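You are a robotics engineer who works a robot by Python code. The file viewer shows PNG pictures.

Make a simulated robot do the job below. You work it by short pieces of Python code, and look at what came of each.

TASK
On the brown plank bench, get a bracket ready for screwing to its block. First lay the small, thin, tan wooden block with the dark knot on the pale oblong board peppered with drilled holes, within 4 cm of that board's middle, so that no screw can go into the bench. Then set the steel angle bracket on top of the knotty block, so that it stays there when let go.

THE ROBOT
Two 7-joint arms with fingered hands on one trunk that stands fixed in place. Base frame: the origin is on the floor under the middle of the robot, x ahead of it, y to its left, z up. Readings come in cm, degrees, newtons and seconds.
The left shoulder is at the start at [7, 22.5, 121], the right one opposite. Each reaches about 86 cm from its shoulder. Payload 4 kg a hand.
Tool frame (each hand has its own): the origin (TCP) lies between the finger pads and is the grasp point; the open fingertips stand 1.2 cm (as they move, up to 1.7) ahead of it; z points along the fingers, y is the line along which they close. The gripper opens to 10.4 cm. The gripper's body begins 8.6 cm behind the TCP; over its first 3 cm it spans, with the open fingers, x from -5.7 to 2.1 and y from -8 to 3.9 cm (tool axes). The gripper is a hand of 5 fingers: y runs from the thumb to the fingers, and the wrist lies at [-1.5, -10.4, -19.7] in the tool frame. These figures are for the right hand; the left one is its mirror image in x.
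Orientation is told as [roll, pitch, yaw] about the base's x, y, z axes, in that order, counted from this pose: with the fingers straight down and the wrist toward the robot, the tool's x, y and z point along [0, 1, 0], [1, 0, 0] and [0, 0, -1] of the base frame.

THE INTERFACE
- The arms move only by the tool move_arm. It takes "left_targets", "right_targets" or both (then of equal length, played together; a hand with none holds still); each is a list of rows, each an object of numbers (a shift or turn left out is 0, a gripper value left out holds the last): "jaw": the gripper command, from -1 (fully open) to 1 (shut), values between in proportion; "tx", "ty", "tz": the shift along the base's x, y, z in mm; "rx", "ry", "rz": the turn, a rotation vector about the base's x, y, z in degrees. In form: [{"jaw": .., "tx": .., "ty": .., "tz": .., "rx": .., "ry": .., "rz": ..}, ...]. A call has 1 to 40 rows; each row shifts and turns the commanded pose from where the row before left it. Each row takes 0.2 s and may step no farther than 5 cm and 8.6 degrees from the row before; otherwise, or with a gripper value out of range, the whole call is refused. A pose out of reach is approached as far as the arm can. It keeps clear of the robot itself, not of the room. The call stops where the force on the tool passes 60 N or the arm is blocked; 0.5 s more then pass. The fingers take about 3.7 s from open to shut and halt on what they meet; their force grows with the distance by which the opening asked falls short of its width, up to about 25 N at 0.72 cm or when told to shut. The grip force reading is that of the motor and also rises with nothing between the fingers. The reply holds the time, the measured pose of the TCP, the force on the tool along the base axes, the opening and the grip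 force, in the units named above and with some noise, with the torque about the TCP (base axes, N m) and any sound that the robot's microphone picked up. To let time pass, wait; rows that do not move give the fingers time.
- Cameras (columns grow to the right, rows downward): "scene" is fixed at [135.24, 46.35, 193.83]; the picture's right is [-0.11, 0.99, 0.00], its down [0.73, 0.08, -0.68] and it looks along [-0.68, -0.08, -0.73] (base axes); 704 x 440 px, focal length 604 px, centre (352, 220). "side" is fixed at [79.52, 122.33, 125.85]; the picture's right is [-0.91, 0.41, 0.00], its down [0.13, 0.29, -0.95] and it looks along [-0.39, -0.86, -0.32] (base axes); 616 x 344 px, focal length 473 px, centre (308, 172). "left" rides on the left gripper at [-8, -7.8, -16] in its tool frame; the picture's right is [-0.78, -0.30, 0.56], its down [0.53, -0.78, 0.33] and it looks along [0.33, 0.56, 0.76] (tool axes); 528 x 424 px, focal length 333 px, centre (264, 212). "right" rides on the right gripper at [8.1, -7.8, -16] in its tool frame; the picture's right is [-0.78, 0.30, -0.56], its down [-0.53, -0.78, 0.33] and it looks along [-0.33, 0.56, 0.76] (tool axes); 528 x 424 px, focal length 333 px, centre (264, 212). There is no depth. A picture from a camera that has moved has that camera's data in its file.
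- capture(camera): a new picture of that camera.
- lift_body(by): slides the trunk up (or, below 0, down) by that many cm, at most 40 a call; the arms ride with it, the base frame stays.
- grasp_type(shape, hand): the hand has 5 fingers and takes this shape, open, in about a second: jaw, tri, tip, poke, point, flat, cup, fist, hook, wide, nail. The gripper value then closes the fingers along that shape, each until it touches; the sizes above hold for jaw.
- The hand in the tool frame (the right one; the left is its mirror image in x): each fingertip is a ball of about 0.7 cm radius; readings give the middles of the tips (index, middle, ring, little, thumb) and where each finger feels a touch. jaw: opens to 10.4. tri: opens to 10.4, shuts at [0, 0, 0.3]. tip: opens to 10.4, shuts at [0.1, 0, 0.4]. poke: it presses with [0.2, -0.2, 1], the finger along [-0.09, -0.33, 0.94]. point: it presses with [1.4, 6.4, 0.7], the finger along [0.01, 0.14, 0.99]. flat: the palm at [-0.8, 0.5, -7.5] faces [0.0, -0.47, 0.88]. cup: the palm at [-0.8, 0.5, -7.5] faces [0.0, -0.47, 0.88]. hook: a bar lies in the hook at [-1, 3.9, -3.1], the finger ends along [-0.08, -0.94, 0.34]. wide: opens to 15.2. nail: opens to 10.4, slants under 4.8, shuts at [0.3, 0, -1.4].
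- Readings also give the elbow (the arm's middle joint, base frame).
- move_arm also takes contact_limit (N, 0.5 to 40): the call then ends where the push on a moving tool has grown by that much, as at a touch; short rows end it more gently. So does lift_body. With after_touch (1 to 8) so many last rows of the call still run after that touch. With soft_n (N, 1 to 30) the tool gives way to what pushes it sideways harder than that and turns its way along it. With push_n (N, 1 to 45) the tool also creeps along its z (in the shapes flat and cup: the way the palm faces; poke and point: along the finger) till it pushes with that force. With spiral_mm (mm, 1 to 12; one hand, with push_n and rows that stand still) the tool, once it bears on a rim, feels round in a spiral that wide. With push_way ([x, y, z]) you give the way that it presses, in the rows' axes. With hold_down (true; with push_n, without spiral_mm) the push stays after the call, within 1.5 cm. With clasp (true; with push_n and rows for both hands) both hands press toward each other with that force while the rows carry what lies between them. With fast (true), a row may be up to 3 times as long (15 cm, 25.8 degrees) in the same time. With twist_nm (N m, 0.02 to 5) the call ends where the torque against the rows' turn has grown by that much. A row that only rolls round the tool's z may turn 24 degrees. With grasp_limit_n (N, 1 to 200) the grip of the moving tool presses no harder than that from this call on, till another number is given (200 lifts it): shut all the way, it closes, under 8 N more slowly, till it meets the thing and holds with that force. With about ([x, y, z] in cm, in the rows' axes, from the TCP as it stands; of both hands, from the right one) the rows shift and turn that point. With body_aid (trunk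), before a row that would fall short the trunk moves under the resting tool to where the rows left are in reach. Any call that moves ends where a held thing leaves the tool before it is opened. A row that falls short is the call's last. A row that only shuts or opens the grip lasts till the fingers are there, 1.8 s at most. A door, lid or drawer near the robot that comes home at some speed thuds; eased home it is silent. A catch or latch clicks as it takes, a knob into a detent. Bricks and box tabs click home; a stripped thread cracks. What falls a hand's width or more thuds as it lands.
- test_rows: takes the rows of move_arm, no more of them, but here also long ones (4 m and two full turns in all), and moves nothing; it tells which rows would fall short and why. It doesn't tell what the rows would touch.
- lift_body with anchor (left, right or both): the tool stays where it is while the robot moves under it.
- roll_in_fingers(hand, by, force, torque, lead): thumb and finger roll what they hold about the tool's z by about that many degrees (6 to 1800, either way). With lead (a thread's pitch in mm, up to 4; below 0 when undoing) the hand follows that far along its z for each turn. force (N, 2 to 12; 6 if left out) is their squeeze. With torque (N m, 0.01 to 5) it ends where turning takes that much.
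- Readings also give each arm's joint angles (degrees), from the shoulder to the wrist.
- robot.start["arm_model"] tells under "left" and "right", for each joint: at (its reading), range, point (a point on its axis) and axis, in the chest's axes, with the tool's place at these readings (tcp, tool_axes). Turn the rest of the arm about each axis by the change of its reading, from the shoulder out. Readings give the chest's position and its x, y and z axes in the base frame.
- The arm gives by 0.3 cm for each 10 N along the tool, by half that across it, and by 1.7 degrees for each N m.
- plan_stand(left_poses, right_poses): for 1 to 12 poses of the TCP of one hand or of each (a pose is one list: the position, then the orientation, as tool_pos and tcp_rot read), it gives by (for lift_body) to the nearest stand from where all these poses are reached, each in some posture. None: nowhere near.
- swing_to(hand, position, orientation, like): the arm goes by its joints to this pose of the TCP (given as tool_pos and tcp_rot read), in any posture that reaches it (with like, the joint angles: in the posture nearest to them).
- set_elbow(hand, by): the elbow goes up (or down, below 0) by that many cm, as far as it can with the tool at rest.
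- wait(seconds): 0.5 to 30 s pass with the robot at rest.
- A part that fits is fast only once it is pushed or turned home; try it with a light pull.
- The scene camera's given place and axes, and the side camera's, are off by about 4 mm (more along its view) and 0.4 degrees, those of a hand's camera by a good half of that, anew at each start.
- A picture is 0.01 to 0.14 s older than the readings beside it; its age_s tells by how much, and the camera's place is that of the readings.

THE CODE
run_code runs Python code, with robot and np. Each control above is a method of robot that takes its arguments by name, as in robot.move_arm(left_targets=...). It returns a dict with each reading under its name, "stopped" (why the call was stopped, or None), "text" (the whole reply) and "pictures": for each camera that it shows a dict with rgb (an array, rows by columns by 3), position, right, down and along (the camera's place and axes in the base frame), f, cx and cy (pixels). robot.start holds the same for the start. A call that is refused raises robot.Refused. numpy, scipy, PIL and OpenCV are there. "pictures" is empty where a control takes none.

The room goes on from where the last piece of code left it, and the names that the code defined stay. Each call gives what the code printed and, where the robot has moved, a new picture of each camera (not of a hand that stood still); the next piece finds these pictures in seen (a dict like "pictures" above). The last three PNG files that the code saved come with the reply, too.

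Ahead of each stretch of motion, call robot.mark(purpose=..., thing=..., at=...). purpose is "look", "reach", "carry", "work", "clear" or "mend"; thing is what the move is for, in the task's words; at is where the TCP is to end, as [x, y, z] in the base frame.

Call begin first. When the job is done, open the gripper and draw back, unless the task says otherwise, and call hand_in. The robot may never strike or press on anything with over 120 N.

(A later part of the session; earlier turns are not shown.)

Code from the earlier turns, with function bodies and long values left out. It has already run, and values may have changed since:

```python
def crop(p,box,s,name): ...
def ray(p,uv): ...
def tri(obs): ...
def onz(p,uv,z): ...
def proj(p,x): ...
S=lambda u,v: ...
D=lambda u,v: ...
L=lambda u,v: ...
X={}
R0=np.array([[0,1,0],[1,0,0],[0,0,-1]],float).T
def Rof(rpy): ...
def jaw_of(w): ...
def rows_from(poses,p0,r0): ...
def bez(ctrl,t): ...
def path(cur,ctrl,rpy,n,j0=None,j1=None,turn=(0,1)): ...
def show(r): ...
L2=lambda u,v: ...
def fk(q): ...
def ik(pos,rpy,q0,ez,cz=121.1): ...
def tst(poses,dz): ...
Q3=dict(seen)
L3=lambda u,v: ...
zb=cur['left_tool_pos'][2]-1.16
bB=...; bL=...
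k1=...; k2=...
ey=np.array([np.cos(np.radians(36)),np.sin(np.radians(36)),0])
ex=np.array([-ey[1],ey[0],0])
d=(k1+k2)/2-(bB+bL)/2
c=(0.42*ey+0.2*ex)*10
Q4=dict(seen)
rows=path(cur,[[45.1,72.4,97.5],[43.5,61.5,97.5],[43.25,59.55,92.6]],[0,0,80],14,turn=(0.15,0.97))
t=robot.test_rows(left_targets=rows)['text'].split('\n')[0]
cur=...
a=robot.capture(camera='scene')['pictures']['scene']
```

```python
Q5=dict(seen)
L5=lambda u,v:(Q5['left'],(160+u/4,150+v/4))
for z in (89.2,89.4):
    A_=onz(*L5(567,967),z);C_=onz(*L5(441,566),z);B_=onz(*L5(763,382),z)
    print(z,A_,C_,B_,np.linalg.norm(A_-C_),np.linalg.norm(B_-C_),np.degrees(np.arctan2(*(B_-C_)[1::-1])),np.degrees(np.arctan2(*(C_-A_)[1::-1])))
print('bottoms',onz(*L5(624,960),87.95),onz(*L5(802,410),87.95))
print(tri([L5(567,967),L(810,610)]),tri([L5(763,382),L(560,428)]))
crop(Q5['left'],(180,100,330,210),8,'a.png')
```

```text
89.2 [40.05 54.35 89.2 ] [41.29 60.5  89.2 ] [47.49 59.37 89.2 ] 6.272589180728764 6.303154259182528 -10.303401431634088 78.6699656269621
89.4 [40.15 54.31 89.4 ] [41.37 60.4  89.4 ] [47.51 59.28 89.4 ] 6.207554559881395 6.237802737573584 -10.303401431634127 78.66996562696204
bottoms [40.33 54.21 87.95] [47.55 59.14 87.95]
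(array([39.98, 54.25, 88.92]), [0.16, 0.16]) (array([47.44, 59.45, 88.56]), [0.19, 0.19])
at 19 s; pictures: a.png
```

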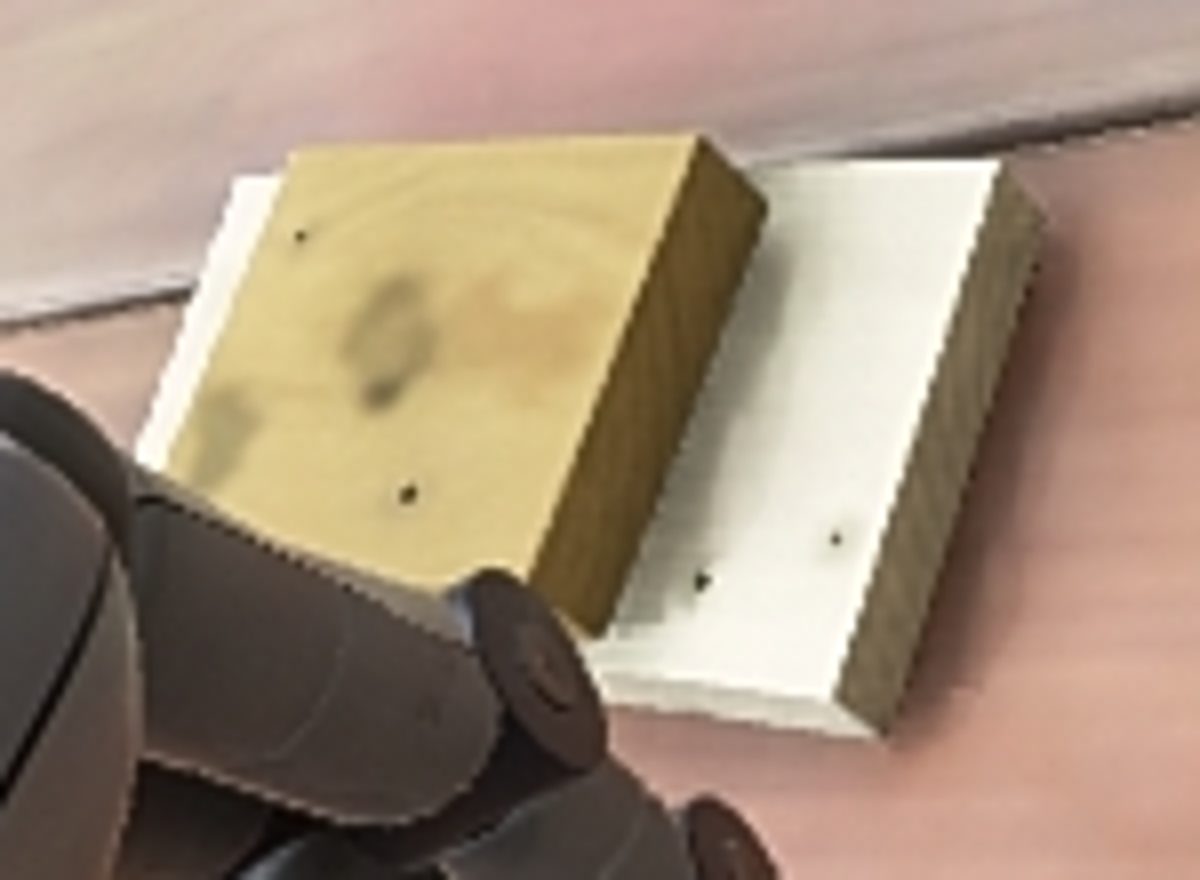

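```python
robot.mark(purpose='reach',thing='steel angle bracket',at=[43.55,59.95,89.15])
rows=path(cur,[[43.55,59.95,91.5],[43.55,59.95,89.15]],[0,0,79.5],9)
t=robot.test_rows(left_targets=rows)['text'].split('\n')[0];print(t)
cur=robot.move_arm(left_targets=rows,contact_limit=3);show(cur)
a=robot.capture(camera='side')['pictures']['side'];crop(a,(300,200,460,320),7,'b.png')
a=robot.capture(camera='left')['pictures']['left'];crop(a,(160,150,460,424),4,'a.png')
```

```text
every row is in reach
time_s: 21.9
left_tool_pos: [43.57, 60.1, 89.1]
left_tcp_rot: [0.0, -0.1, 79.6]
left_ft_force: [-0.5, 0.8, 1.3]
left_torque: [0.01, -0.01, 0.0]
left_opening: 2.86
left_grip_force: 0.1
left_shape: tri
left_fingertips: [[-0.87, 2.16, 0.34], [0.92, 2.05, 0.39], [2.53, -0.68, -5.51], [3.57, -0.76, -6.2], [0.02, -2.35, 0.32]]
left_touch: [[-1.35, 2.29, 1.21], -, -, -, [-0.44, -2.57, 1.2]]
left_joint angles: [-31.5, 126.8, -12.9, 101.5, 71.7, -49.1, 120.2]
left_elbow: [18.74, 49.08, 131.74]
left joints allow a turn about the tool's z of: [160.0, -90.0]
trunk travel left (down, up): [-65.5, 28.5]
chest position: [-0.02, -0.04, 115.99]
stopped in row 9 (left hand): the force on the tool changed by as much as was asked; the commanded pose now lies on the row's line, as far along as the tool got
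at 22 s; pictures: scene, left, side, b.png, a.png
```

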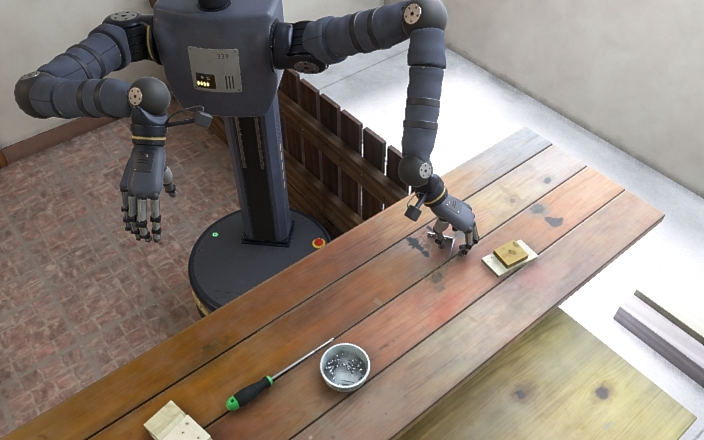

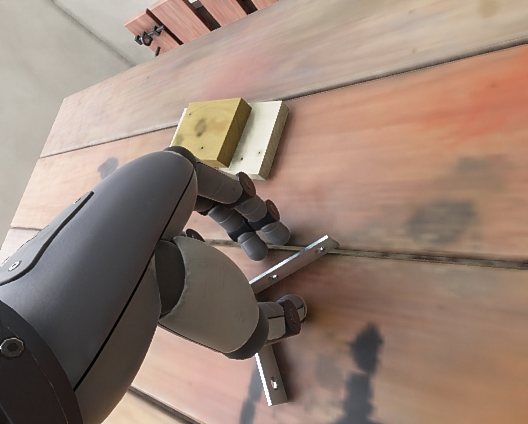

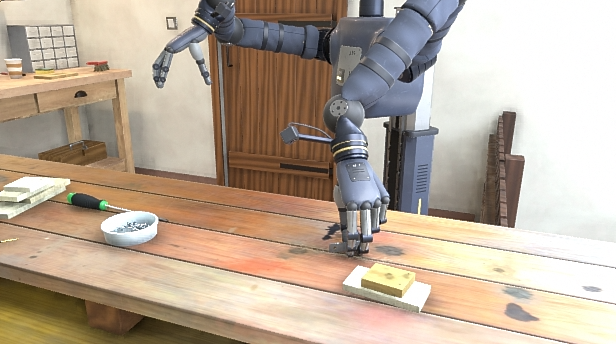

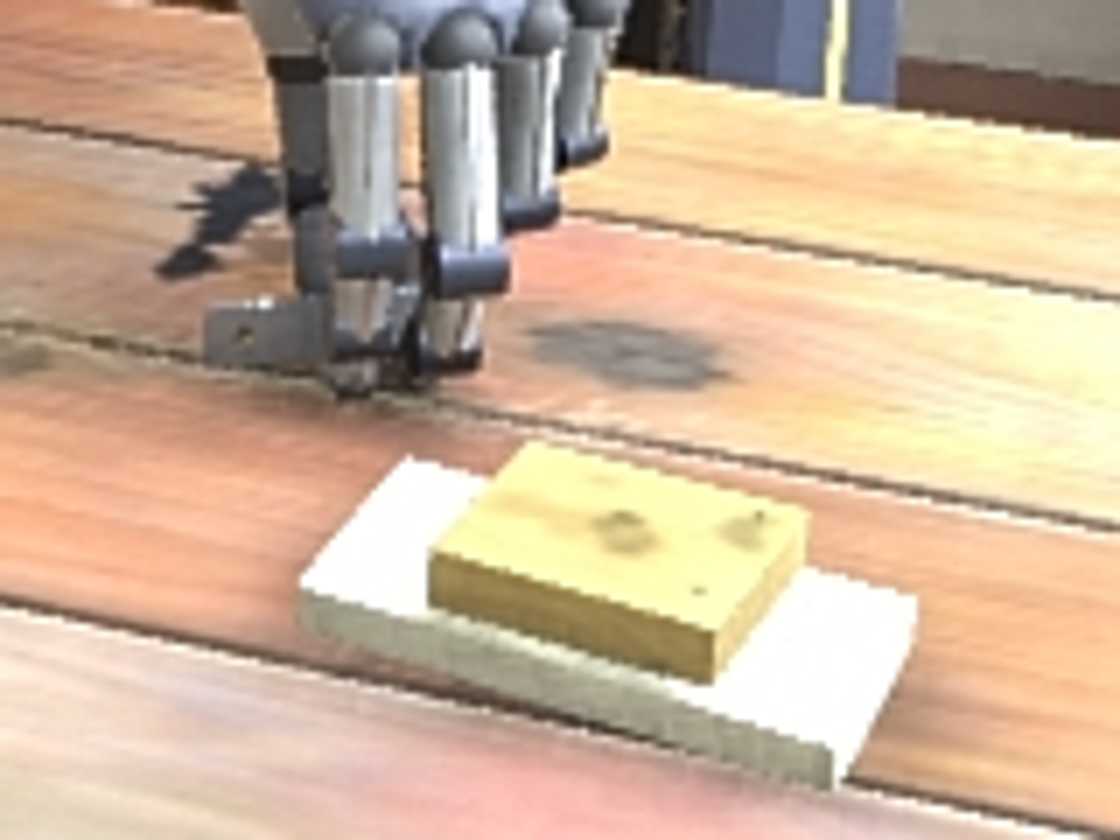

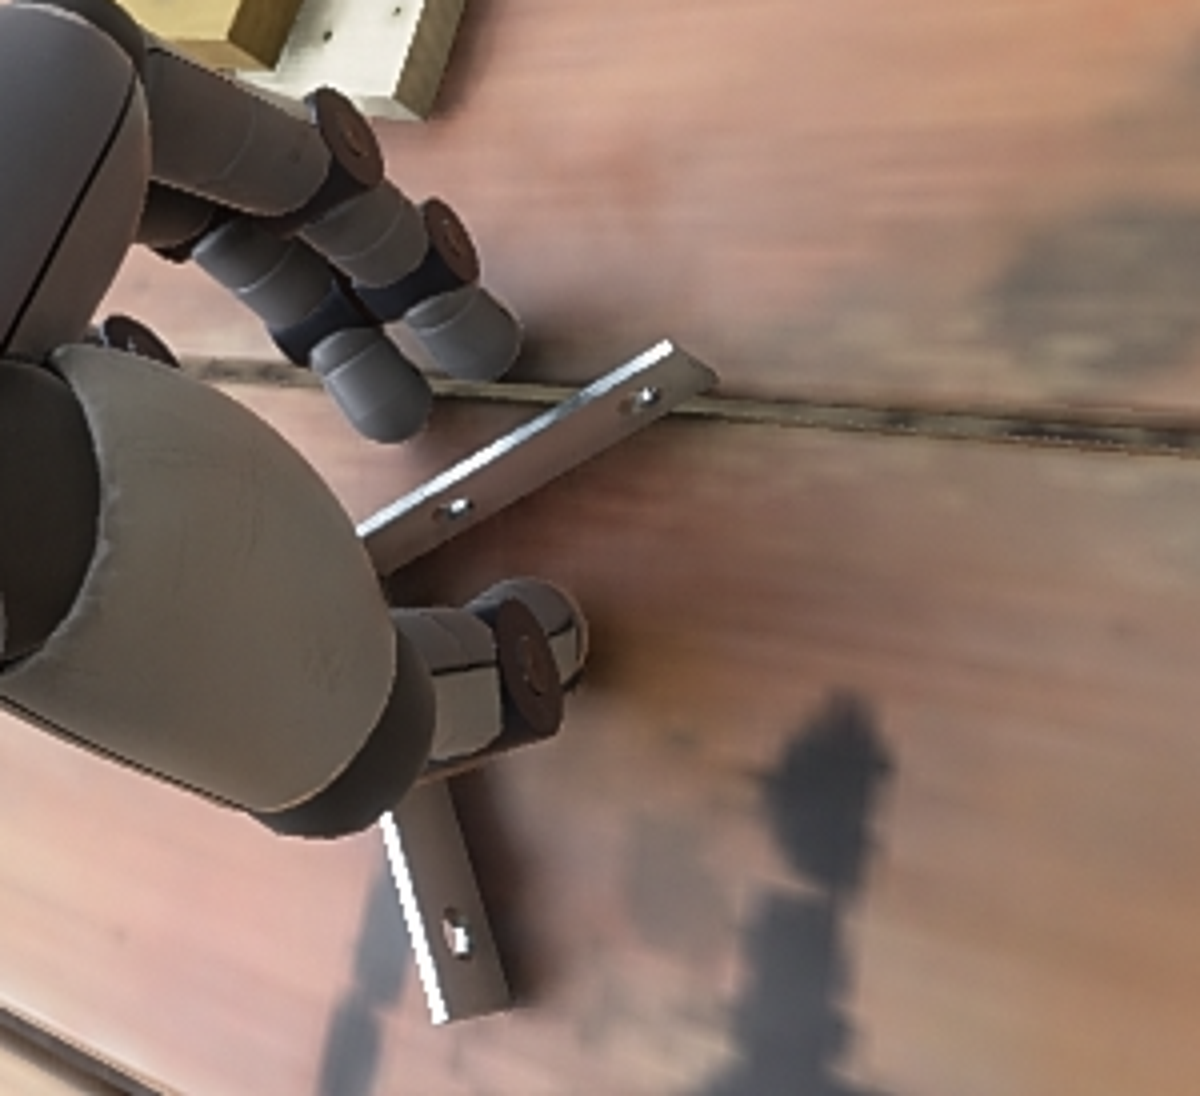

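```python
Q6=dict(seen)
cur=robot.move_arm(left_targets=[dict(tz=1.2,ty=-0.8,jaw=jaw_of(2.4)),dict(jaw=1)],grasp_limit_n=10);show(cur)
a=robot.capture(camera='side')['pictures']['side'];crop(a,(300,200,460,320),7,'b.png')
a=robot.capture(camera='left')['pictures']['left'];crop(a,(160,150,460,424),4,'a.png')
```

```text
time_s: 22.7
left_tool_pos: [43.52, 59.82, 89.34]
left_tcp_rot: [0.0, -0.1, 79.6]
left_ft_force: [0.2, -0.1, 0.1]
left_torque: [0.02, -0.03, -0.01]
left_opening: 2.0
left_grip_force: 0.0
left_shape: tri
left_fingertips: [[-0.78, 1.7, 0.37], [0.91, 1.6, 0.43], [2.53, -0.68, -5.51], [3.53, -0.81, -6.32], [0.02, -1.39, 0.17]]
left_joint angles: [-31.5, 126.9, -12.8, 101.7, 71.8, -49.3, 120.3]
left_elbow: [18.74, 49.08, 131.74]
left joints allow a turn about the tool's z of: [160.0, -100.0]
trunk travel left (down, up): [-65.4, 28.6]
chest position: [-0.02, -0.03, 115.99]
stopped in row 2 (left hand): the held thing left the tool; the commanded pose is now the measured one
at 23 s; pictures: scene, left, side, b.png, a.png
```

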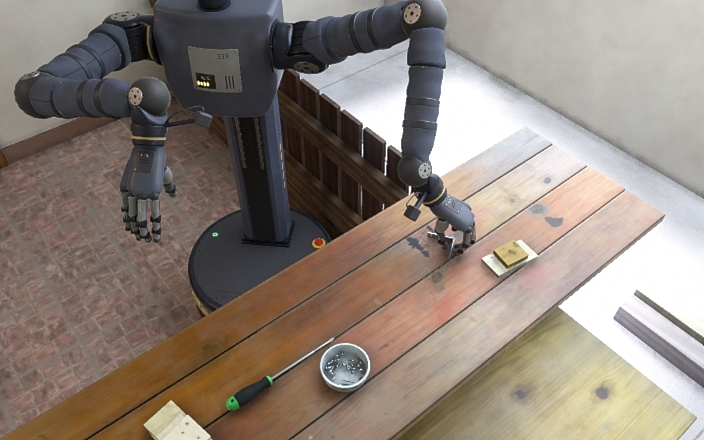

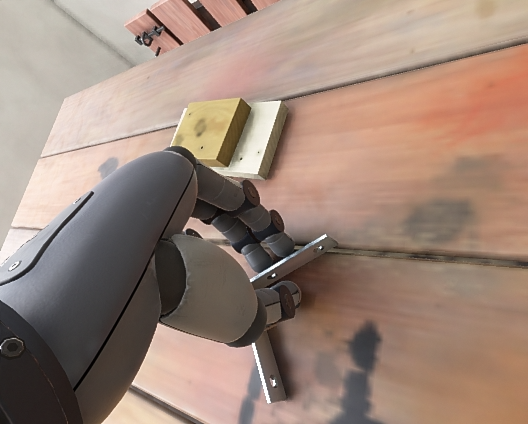

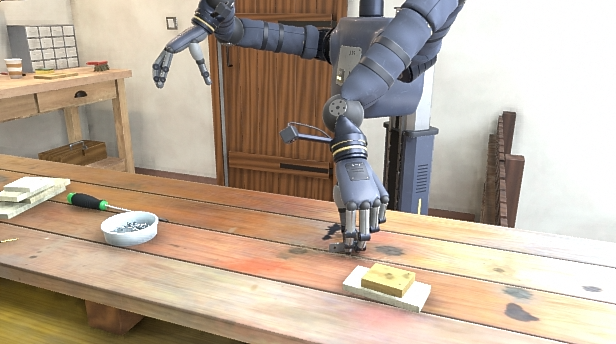

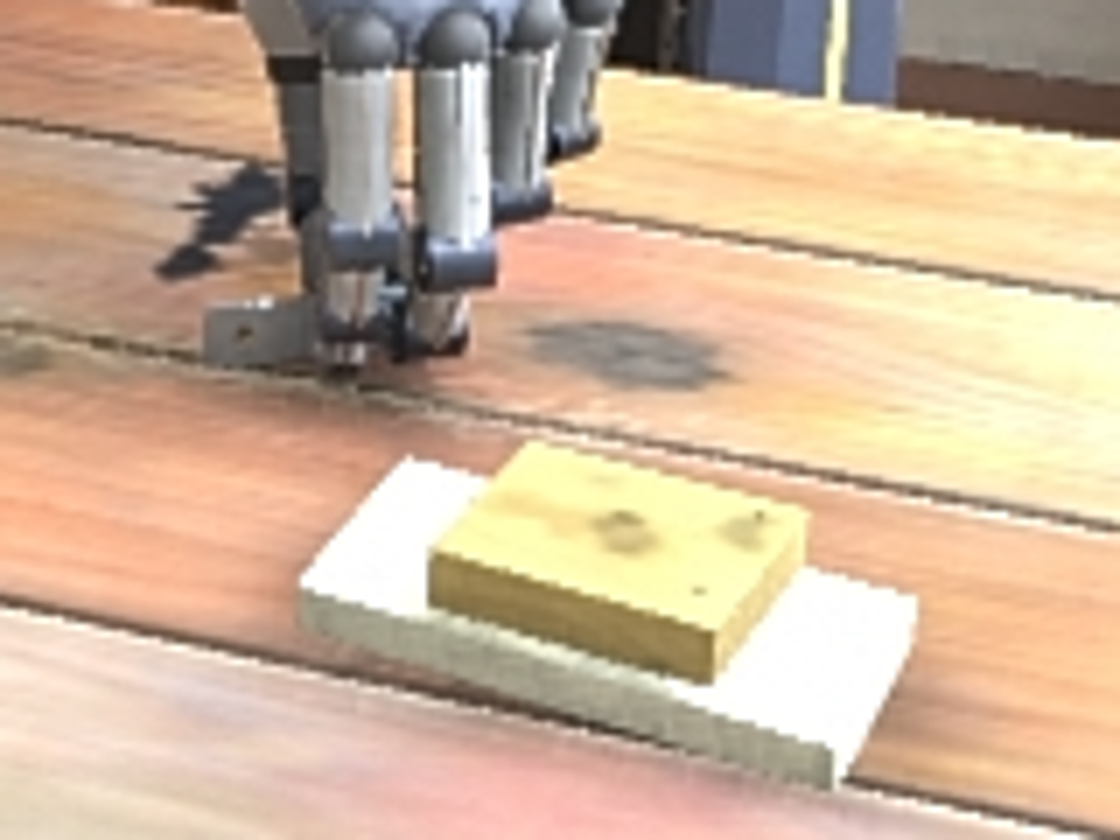

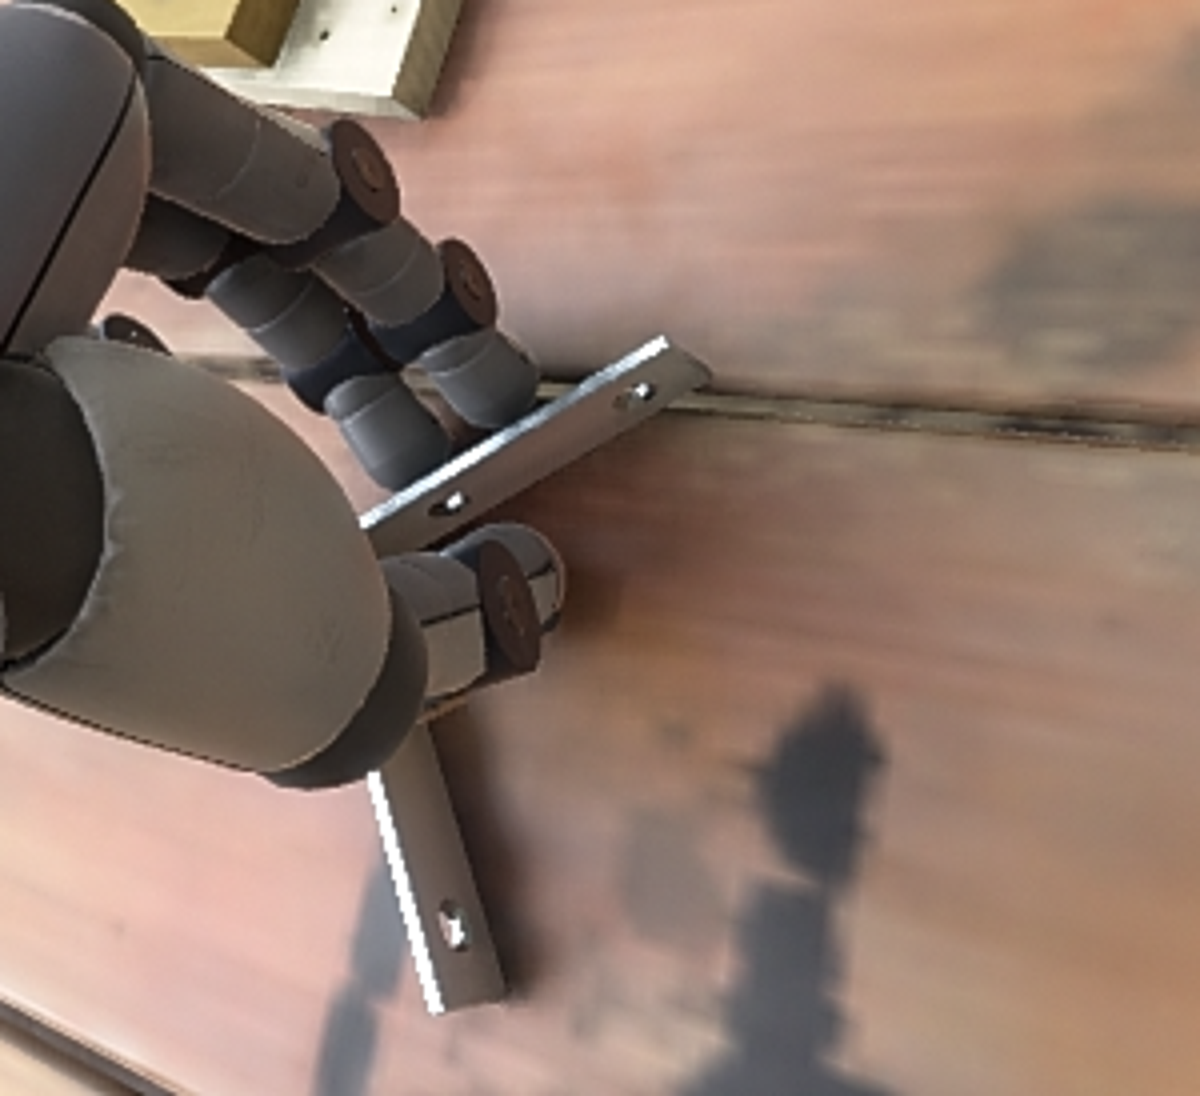

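```python
cur=robot.move_arm(left_targets=[dict(tz=-0.6,jaw=1),dict(jaw=1),dict(jaw=1)],grasp_limit_n=10);show(cur)
a=robot.capture(camera='side')['pictures']['side'];crop(a,(300,200,460,320),7,'b.png')
a=robot.capture(camera='left')['pictures']['left'];crop(a,(160,150,460,424),4,'a.png')
```

```text
time_s: 24.4
left_tool_pos: [43.52, 59.84, 89.34]
left_tcp_rot: [0.0, -0.1, 79.6]
left_ft_force: [-0.4, 0.1, -0.3]
left_mean force: [-0.27, 0.02, -0.23]
left_torque: [0.01, -0.03, -0.01]
left_opening: 0.04
left_grip_force: 10.2
left_shape: tri
left_fingertips: [[-0.87, 0.54, 0.43], [0.86, 0.53, 0.34], [2.53, -0.65, -6.31], [3.62, -0.74, -6.84], [-0.07, -0.68, 0.3]]
left_touch: [[-0.94, -0.05, 0.51], [0.79, -0.02, 0.39], -, -, [-0.04, -0.18, 0.31]]
left_joint angles: [-31.5, 126.9, -12.8, 101.7, 71.7, -49.3, 120.3]
left_elbow: [18.74, 49.08, 131.74]
left joints allow a turn about the tool's z of: [160.0, -100.0]
trunk travel left (down, up): [-65.4, 28.6]
chest position: [-0.01, -0.02, 115.99]
at 24 s; pictures: scene, left, side, b.png, a.png
```

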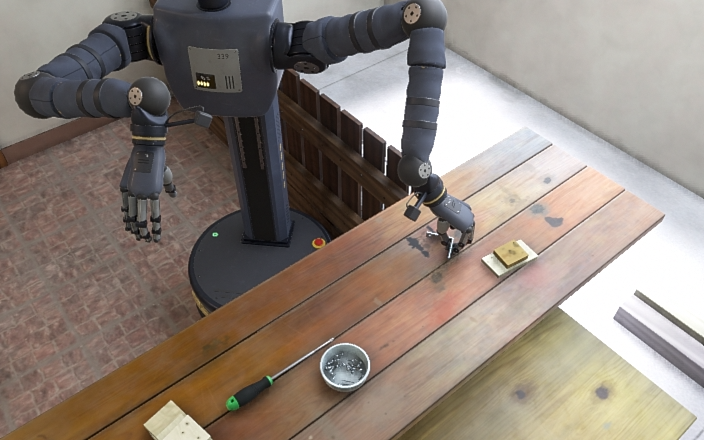

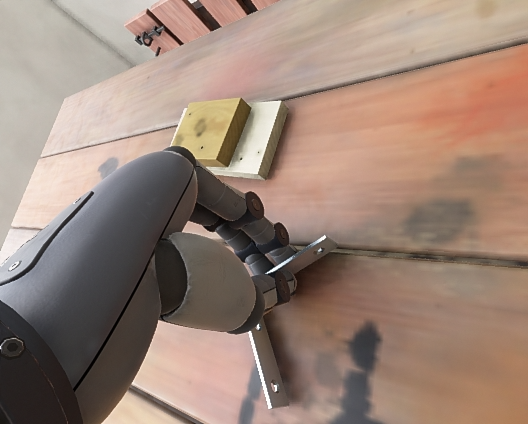

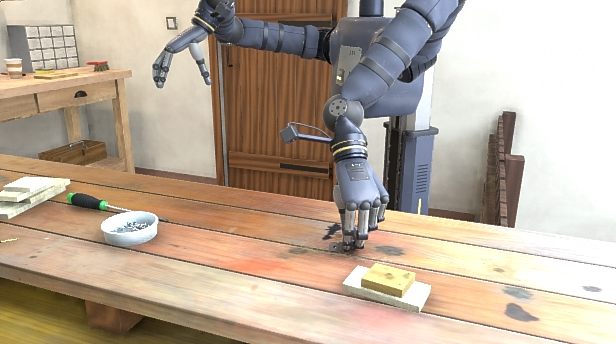

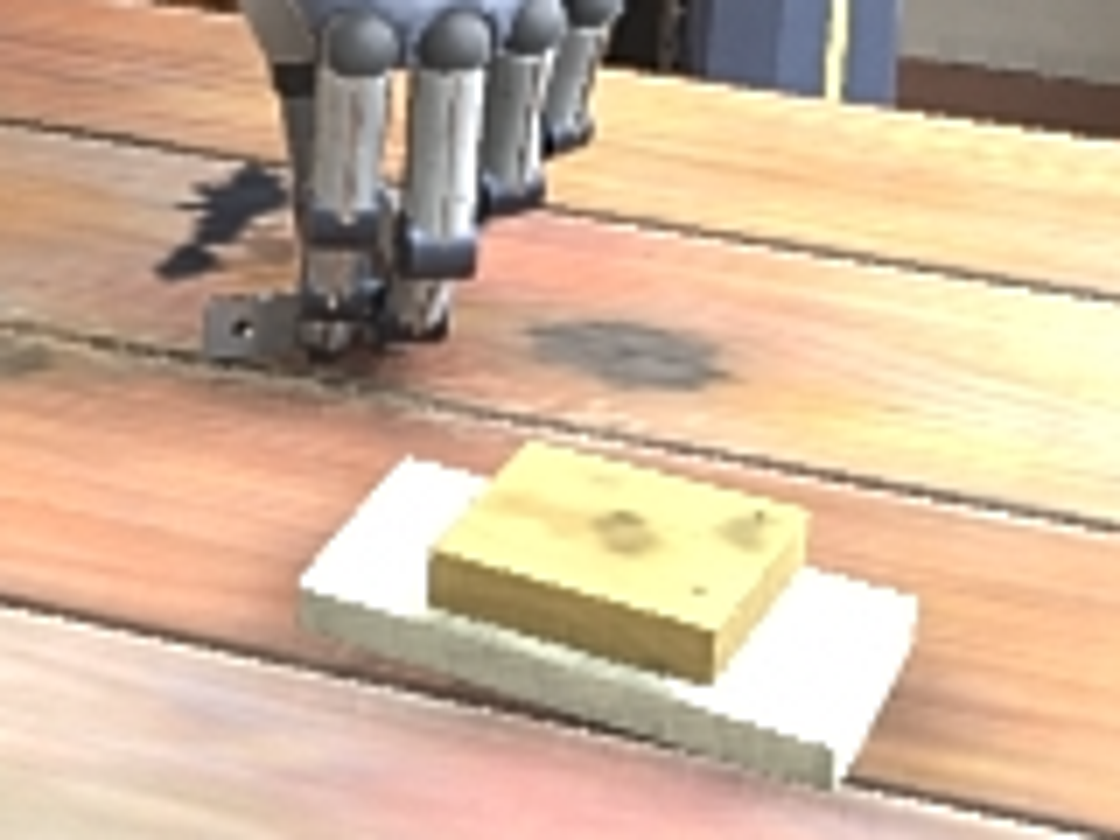

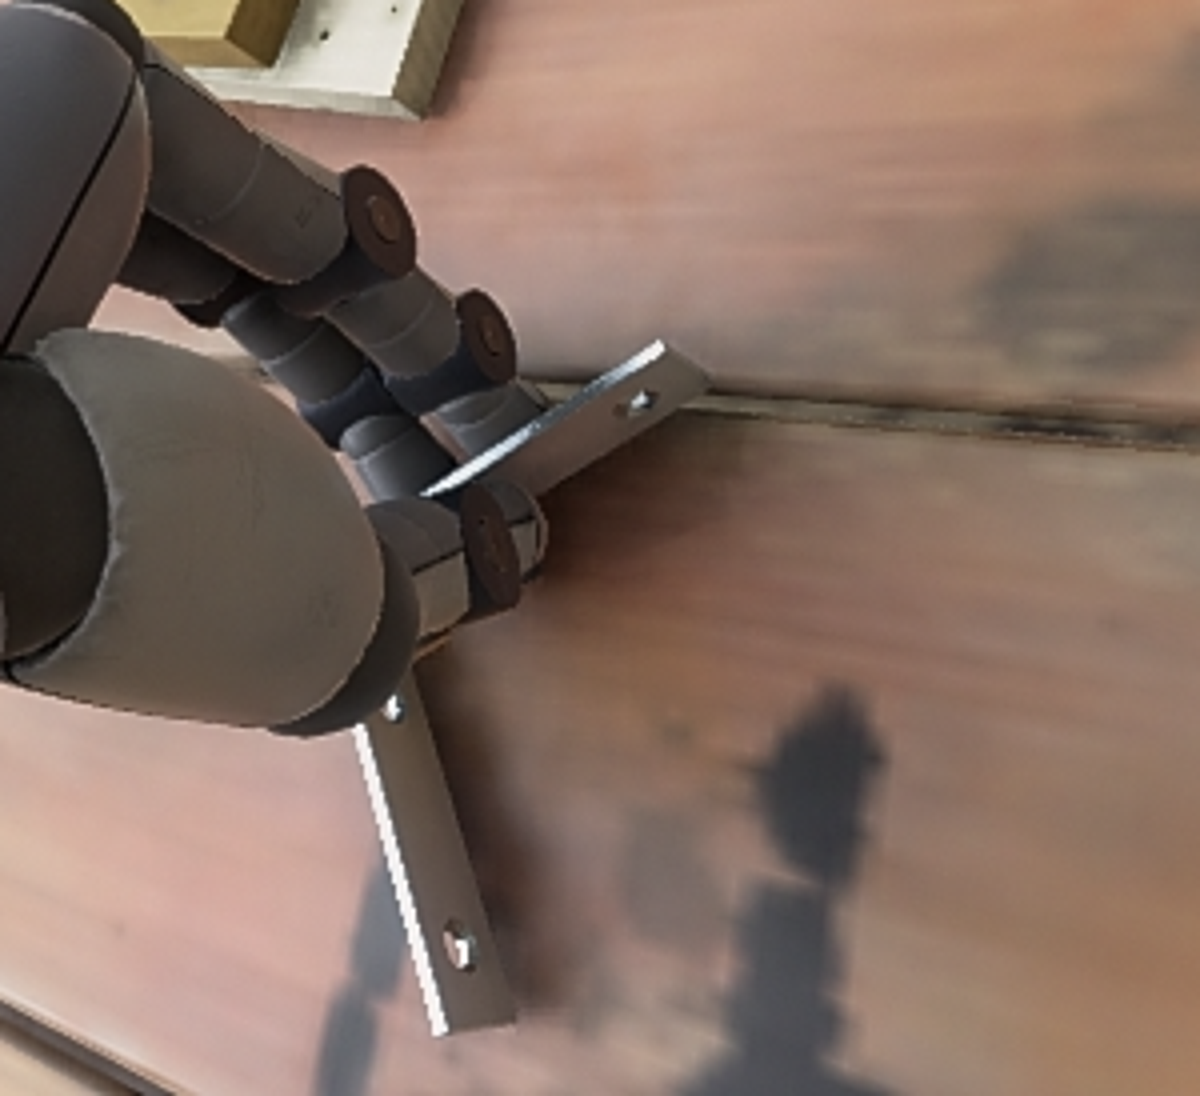

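```python
Q7=dict(seen)
L7=lambda u,v:(Q7['left'],(160+u/4,150+v/4))
L4=lambda u,v:(Q4['left'],(160+u/4,150+v/4))
L5b=lambda u,v:(Q5['left'],(180+u/8,100+v/8))
Rt=Rof(cur['left_tcp_rot']).as_matrix()@R0;pt=np.array(cur['left_tool_pos'])
tool=lambda x:Rt.T@(x-pt)
At=tool(onz(*L7(441,1034),89.45));Bt=tool(onz(*L7(661,345),89.45));print(At,Bt,tool(onz(*L7(519,1022),87.97)),tool(onz(*L7(712,385),87.97)))
Ct=np.array([At[0],Bt[1],0]);com=(At+Bt+2*Ct)/4;print('C',Ct,'com',com)
zt=90.5
k1=onz(*L4(525,246),zt);k2=onz(*L4(648,556),zt);print(k1,k2,np.linalg.norm(k1-k2),onz(*L4(691,569),89.1))
m1=onz(*L5b(697,134),zt);m3=onz(*L5b(289,152),zt);print(m1,m3,np.linalg.norm(m1-m3),np.degrees(np.arctan2(*(m3-m1)[1::-1])))
print(tri([L4(525,246),L5b(697,134)]))
bc=(k1+k2)/2+2.95*ex;print('block centre',bc)
S5=lambda u,v:(Q5['scene'],(400+u/7,190+v/7));D5=lambda u,v:(Q5['side'],(300+u/7,200+v/7))
K=np.array([tri(o)[0] for o in ([S5(655,424),D5(530,440)],[S5(757,529),D5(428,548)],[S5(897,455),D5(715,631)],[S5(793,348),D5(809,511)])]);print(K,K.mean(0),np.mean([X[k] for k in ['brdL','brdB','brdR','brdT']],0))
tgt=bc-com[0]*ex-com[1]*ey;print('tcp',tgt)
```

```text
[ 2.21 -6.28 -0.12] [-4.05  0.17 -0.11] [ 1.97 -6.36  1.36] [-4.08 -0.04  1.37]
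C [2.21 0.17 0.  ] com [ 0.64 -1.44 -0.06]
[48.54 71.59 90.5 ] [44.48 68.83 90.5 ] 4.908607285350782 [44.52 68.86 89.1 ]
[48.82 71.81 90.5 ] [45.22 76.61 90.5 ] 5.9967471491355635 126.84557829147305
(array([48.72, 71.82, 90.35]), [0.15, 0.15])
block centre [44.78 72.6  90.5 ]
[[44.22 68.34 89.68]
 [48.41 71.28 89.74]
 [44.66 75.99 89.53]
 [40.3  73.03 89.51]] [44.4  72.16 89.62] [44.76 72.31 88.43]
tcp [46.32 72.92 90.5 ]
at 24 s; pictures: none, as the robot has not moved
```

```python
robot.mark(purpose='carry',thing='steel angle bracket',at=[46.35,73.0,91.85])
rows=path(cur,[[43.5,59.8,97.5],[46.2,72.3,98.0],[46.35,73.0,92.9]],[0,0,36],16,turn=(0.12,0.88))
t=robot.test_rows(left_targets=rows)['text'].split('\n')[0];print(t)
if t.startswith('every'):
    cur=robot.move_arm(left_targets=rows);show(cur)
a=robot.capture(camera='side')['pictures']['side'];crop(a,(300,200,460,320),7,'b.png')
a=robot.capture(camera='left')['pictures']['left'];crop(a,(160,150,460,424),4,'a.png')
a=robot.capture(camera='scene')['pictures']['scene'];crop(a,(430,190,590,310),7,'c.png')
```

```text
every row is in reach
time_s: 28.1
left_tool_pos: [46.38, 73.09, 92.85]
left_tcp_rot: [-0.2, 0.1, 36.3]
left_ft_force: [0.3, -0.4, -0.3]
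left_torque: [0.0, -0.02, -0.03]
left_opening: 0.04
left_grip_force: 10.4
left_shape: tri
left_fingertips: [[-0.9, 0.56, 0.36], [0.86, 0.53, 0.34], [2.52, -0.42, -6.62], [3.71, -0.67, -6.96], [-0.11, -0.69, 0.23]]
left_touch: [[-0.87, 0.13, 0.35], [0.96, -0.01, 0.25], -, -, [-0.07, -0.22, 0.39]]
left_joint angles: [-15.5, 103.6, -11.7, 70.0, 99.8, -34.1, 21.3]
left_elbow: [10.95, 54.64, 122.33]
left joints allow a turn about the tool's z of: [50.0, -90.0]
trunk travel left (down, up): [-65.4, 28.6]
chest position: [0.09, 0.15, 116.0]
at 28 s; pictures: scene, left, side, b.png, a.png, c.png
```

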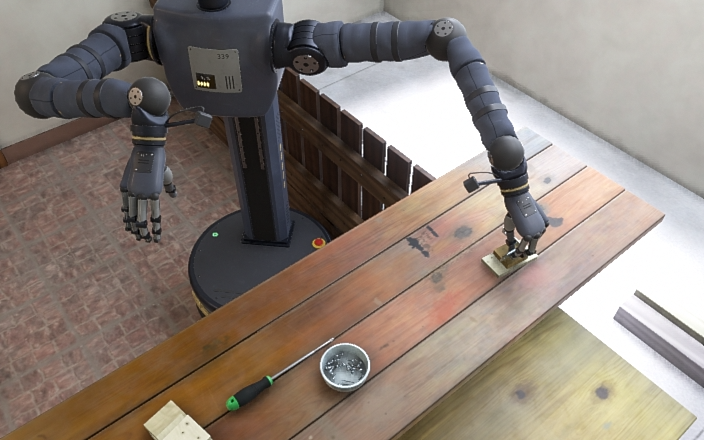

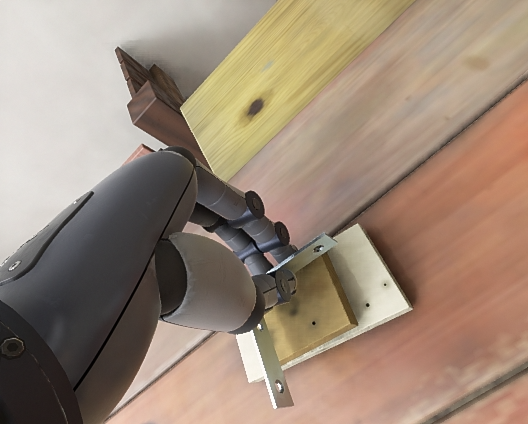

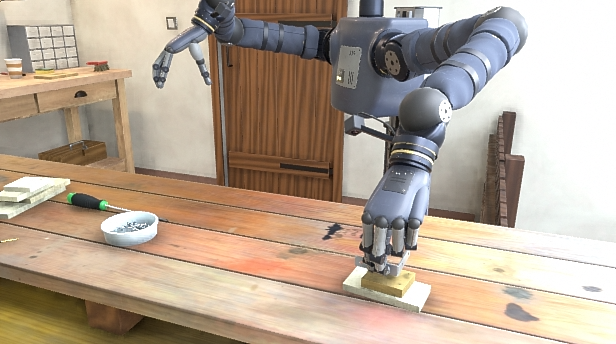

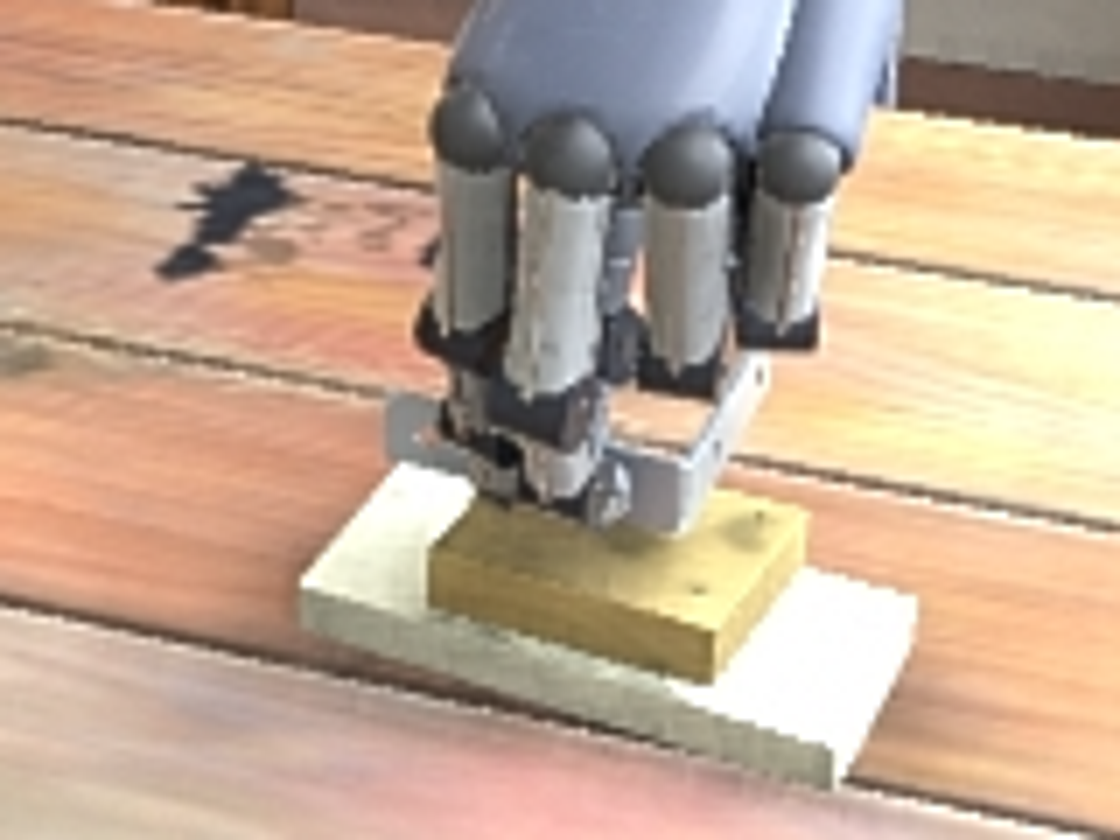

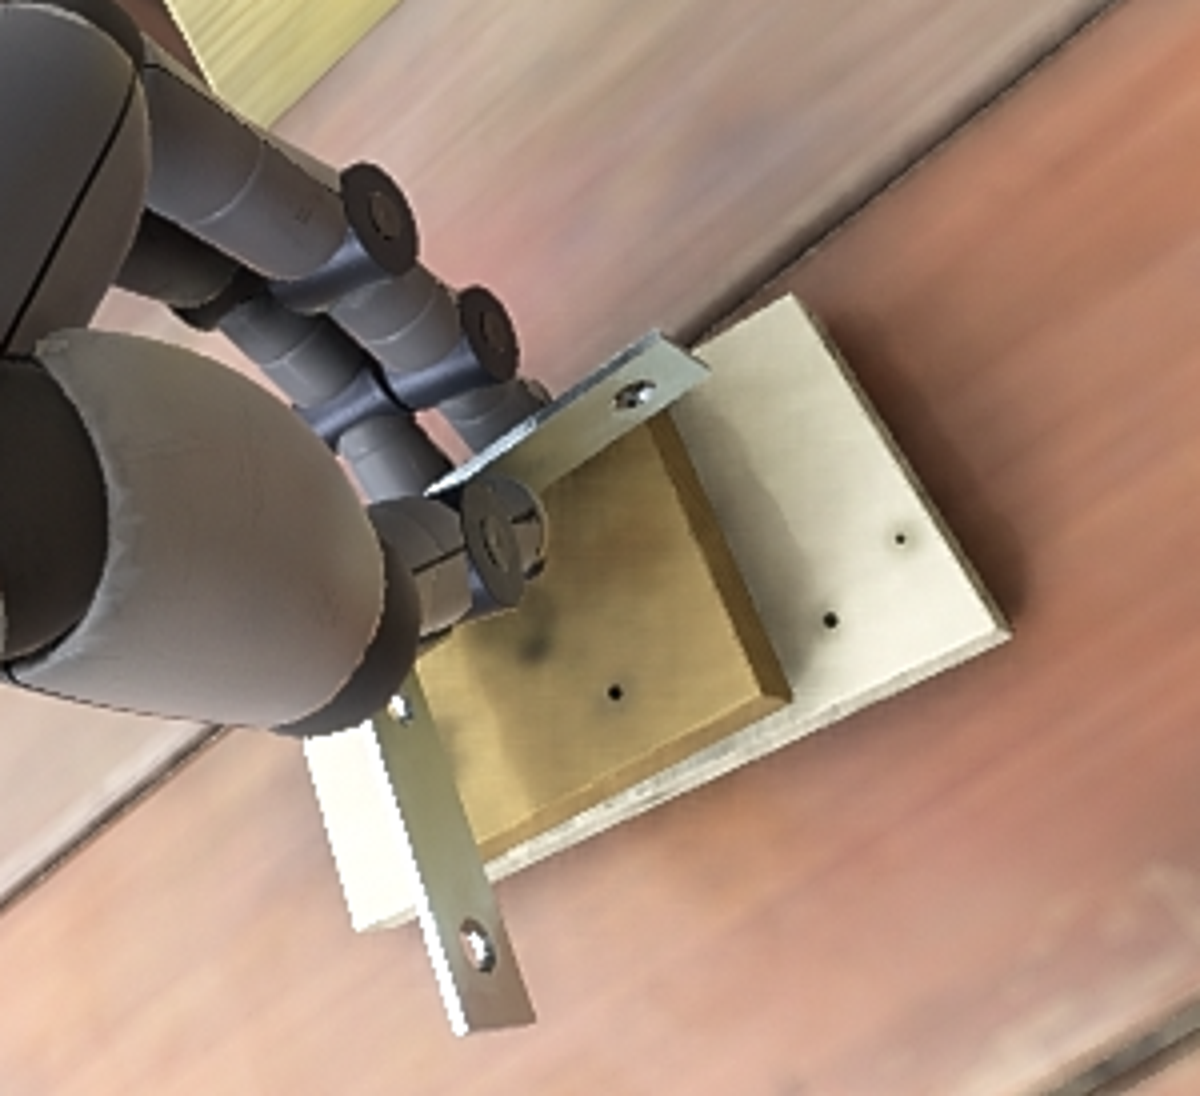

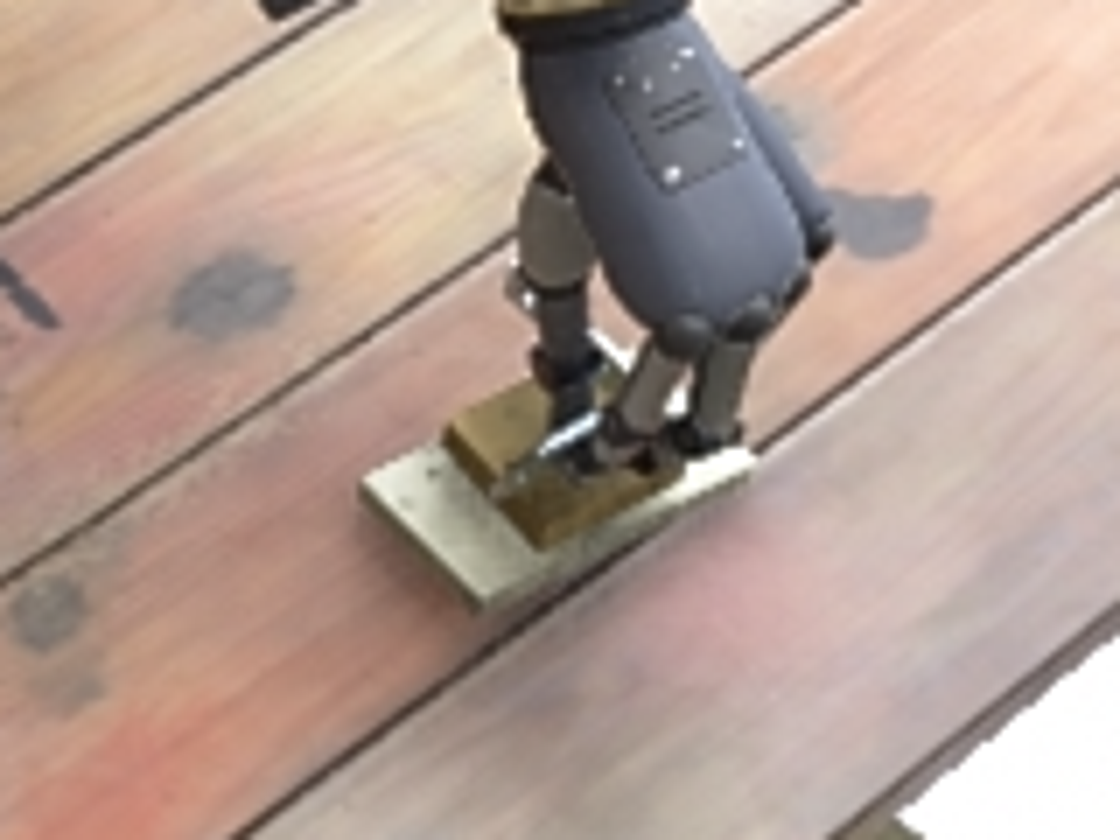

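```python
Q8=dict(seen)
L8=lambda u,v:(Q8['left'],(160+u/4,150+v/4));D8=lambda u,v:(Q8['side'],(300+u/7,200+v/7))
zb=cur['left_tool_pos'][2]-1.38
k2=onz(*L8(762,692),90.45)
loc=lambda x:np.array([(x-k2)@ex,(x-k2)@ey])
print('k2',k2)
for dz in (0,-0.25):
    print('A bottom',loc(onz(*L8(536,1021),zb+dz)),'B bottom',loc(onz(*L8(710,370),zb-dz/2)))
print('corner side',tri([D8(683,535),D8(683,535)])[0] if 0 else '', onz(*D8(683,535),89.7+1.0),onz(*D8(715,631),89.7))
d=onz(*D8(683,535),90.7)-onz(*D8(715,631),89.7);print(d@ex,d@ey)
```

```text
k2 [44.68 68.84 90.45]
A bottom [ 4.24 -2.62] B bottom [-1.55  3.95]
A bottom [ 4.38 -2.61] B bottom [-1.58  3.89]
corner side  [43.98 74.1  90.7 ] [44.46 75.99 89.7 ]
-1.2552486020550095 -1.4973056719282203
at 28 s; pictures: none, as the robot has not moved
```

```python
c=(0.25*ex)*10
rows=[dict(tx=c[0]/2,ty=c[1]/2,tz=-2.5),dict(tx=c[0]/2,ty=c[1]/2,tz=-2.5),dict(tz=-2)]+[dict(tz=-1.2)]*8
cur=robot.move_arm(left_targets=rows,contact_limit=2.5);show(cur)
a=robot.capture(camera='side')['pictures']['side'];crop(a,(300,200,460,320),7,'b.png')
a=robot.capture(camera='left')['pictures']['left'];crop(a,(160,150,460,424),4,'a.png')
```

```text
time_s: 30.3
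left_tool_pos: [46.24, 73.2, 91.74]
left_tcp_rot: [-0.3, 0.1, 35.8]
left_ft_force: [1.0, -0.5, 0.5]
left_torque: [0.01, -0.01, 0.0]
left_opening: 0.04
left_grip_force: 9.9
left_shape: tri
left_fingertips: [[-0.82, 0.57, 0.37], [0.74, 0.48, 0.38], [2.52, -0.42, -6.62], [3.71, -0.67, -6.96], [0.03, -0.69, 0.23]]
left_touch: [[-0.81, 0.2, 0.53], [0.85, -0.04, 0.28], -, -, [0.05, -0.07, 0.3]]
left_joint angles: [-17.6, 102.3, -9.7, 69.3, 99.1, -33.6, 20.5]
left_elbow: [10.86, 54.76, 121.71]
left joints allow a turn about the tool's z of: [50.0, -90.0]
trunk travel left (down, up): [-65.4, 28.6]
chest position: [0.07, 0.14, 116.0]
stopped in row 9 (left hand): the force on the tool changed by as much as was asked; the commanded pose now lies on the row's line, as far along as the tool got
at 30 s; pictures: scene, left, side, b.png, a.png
```

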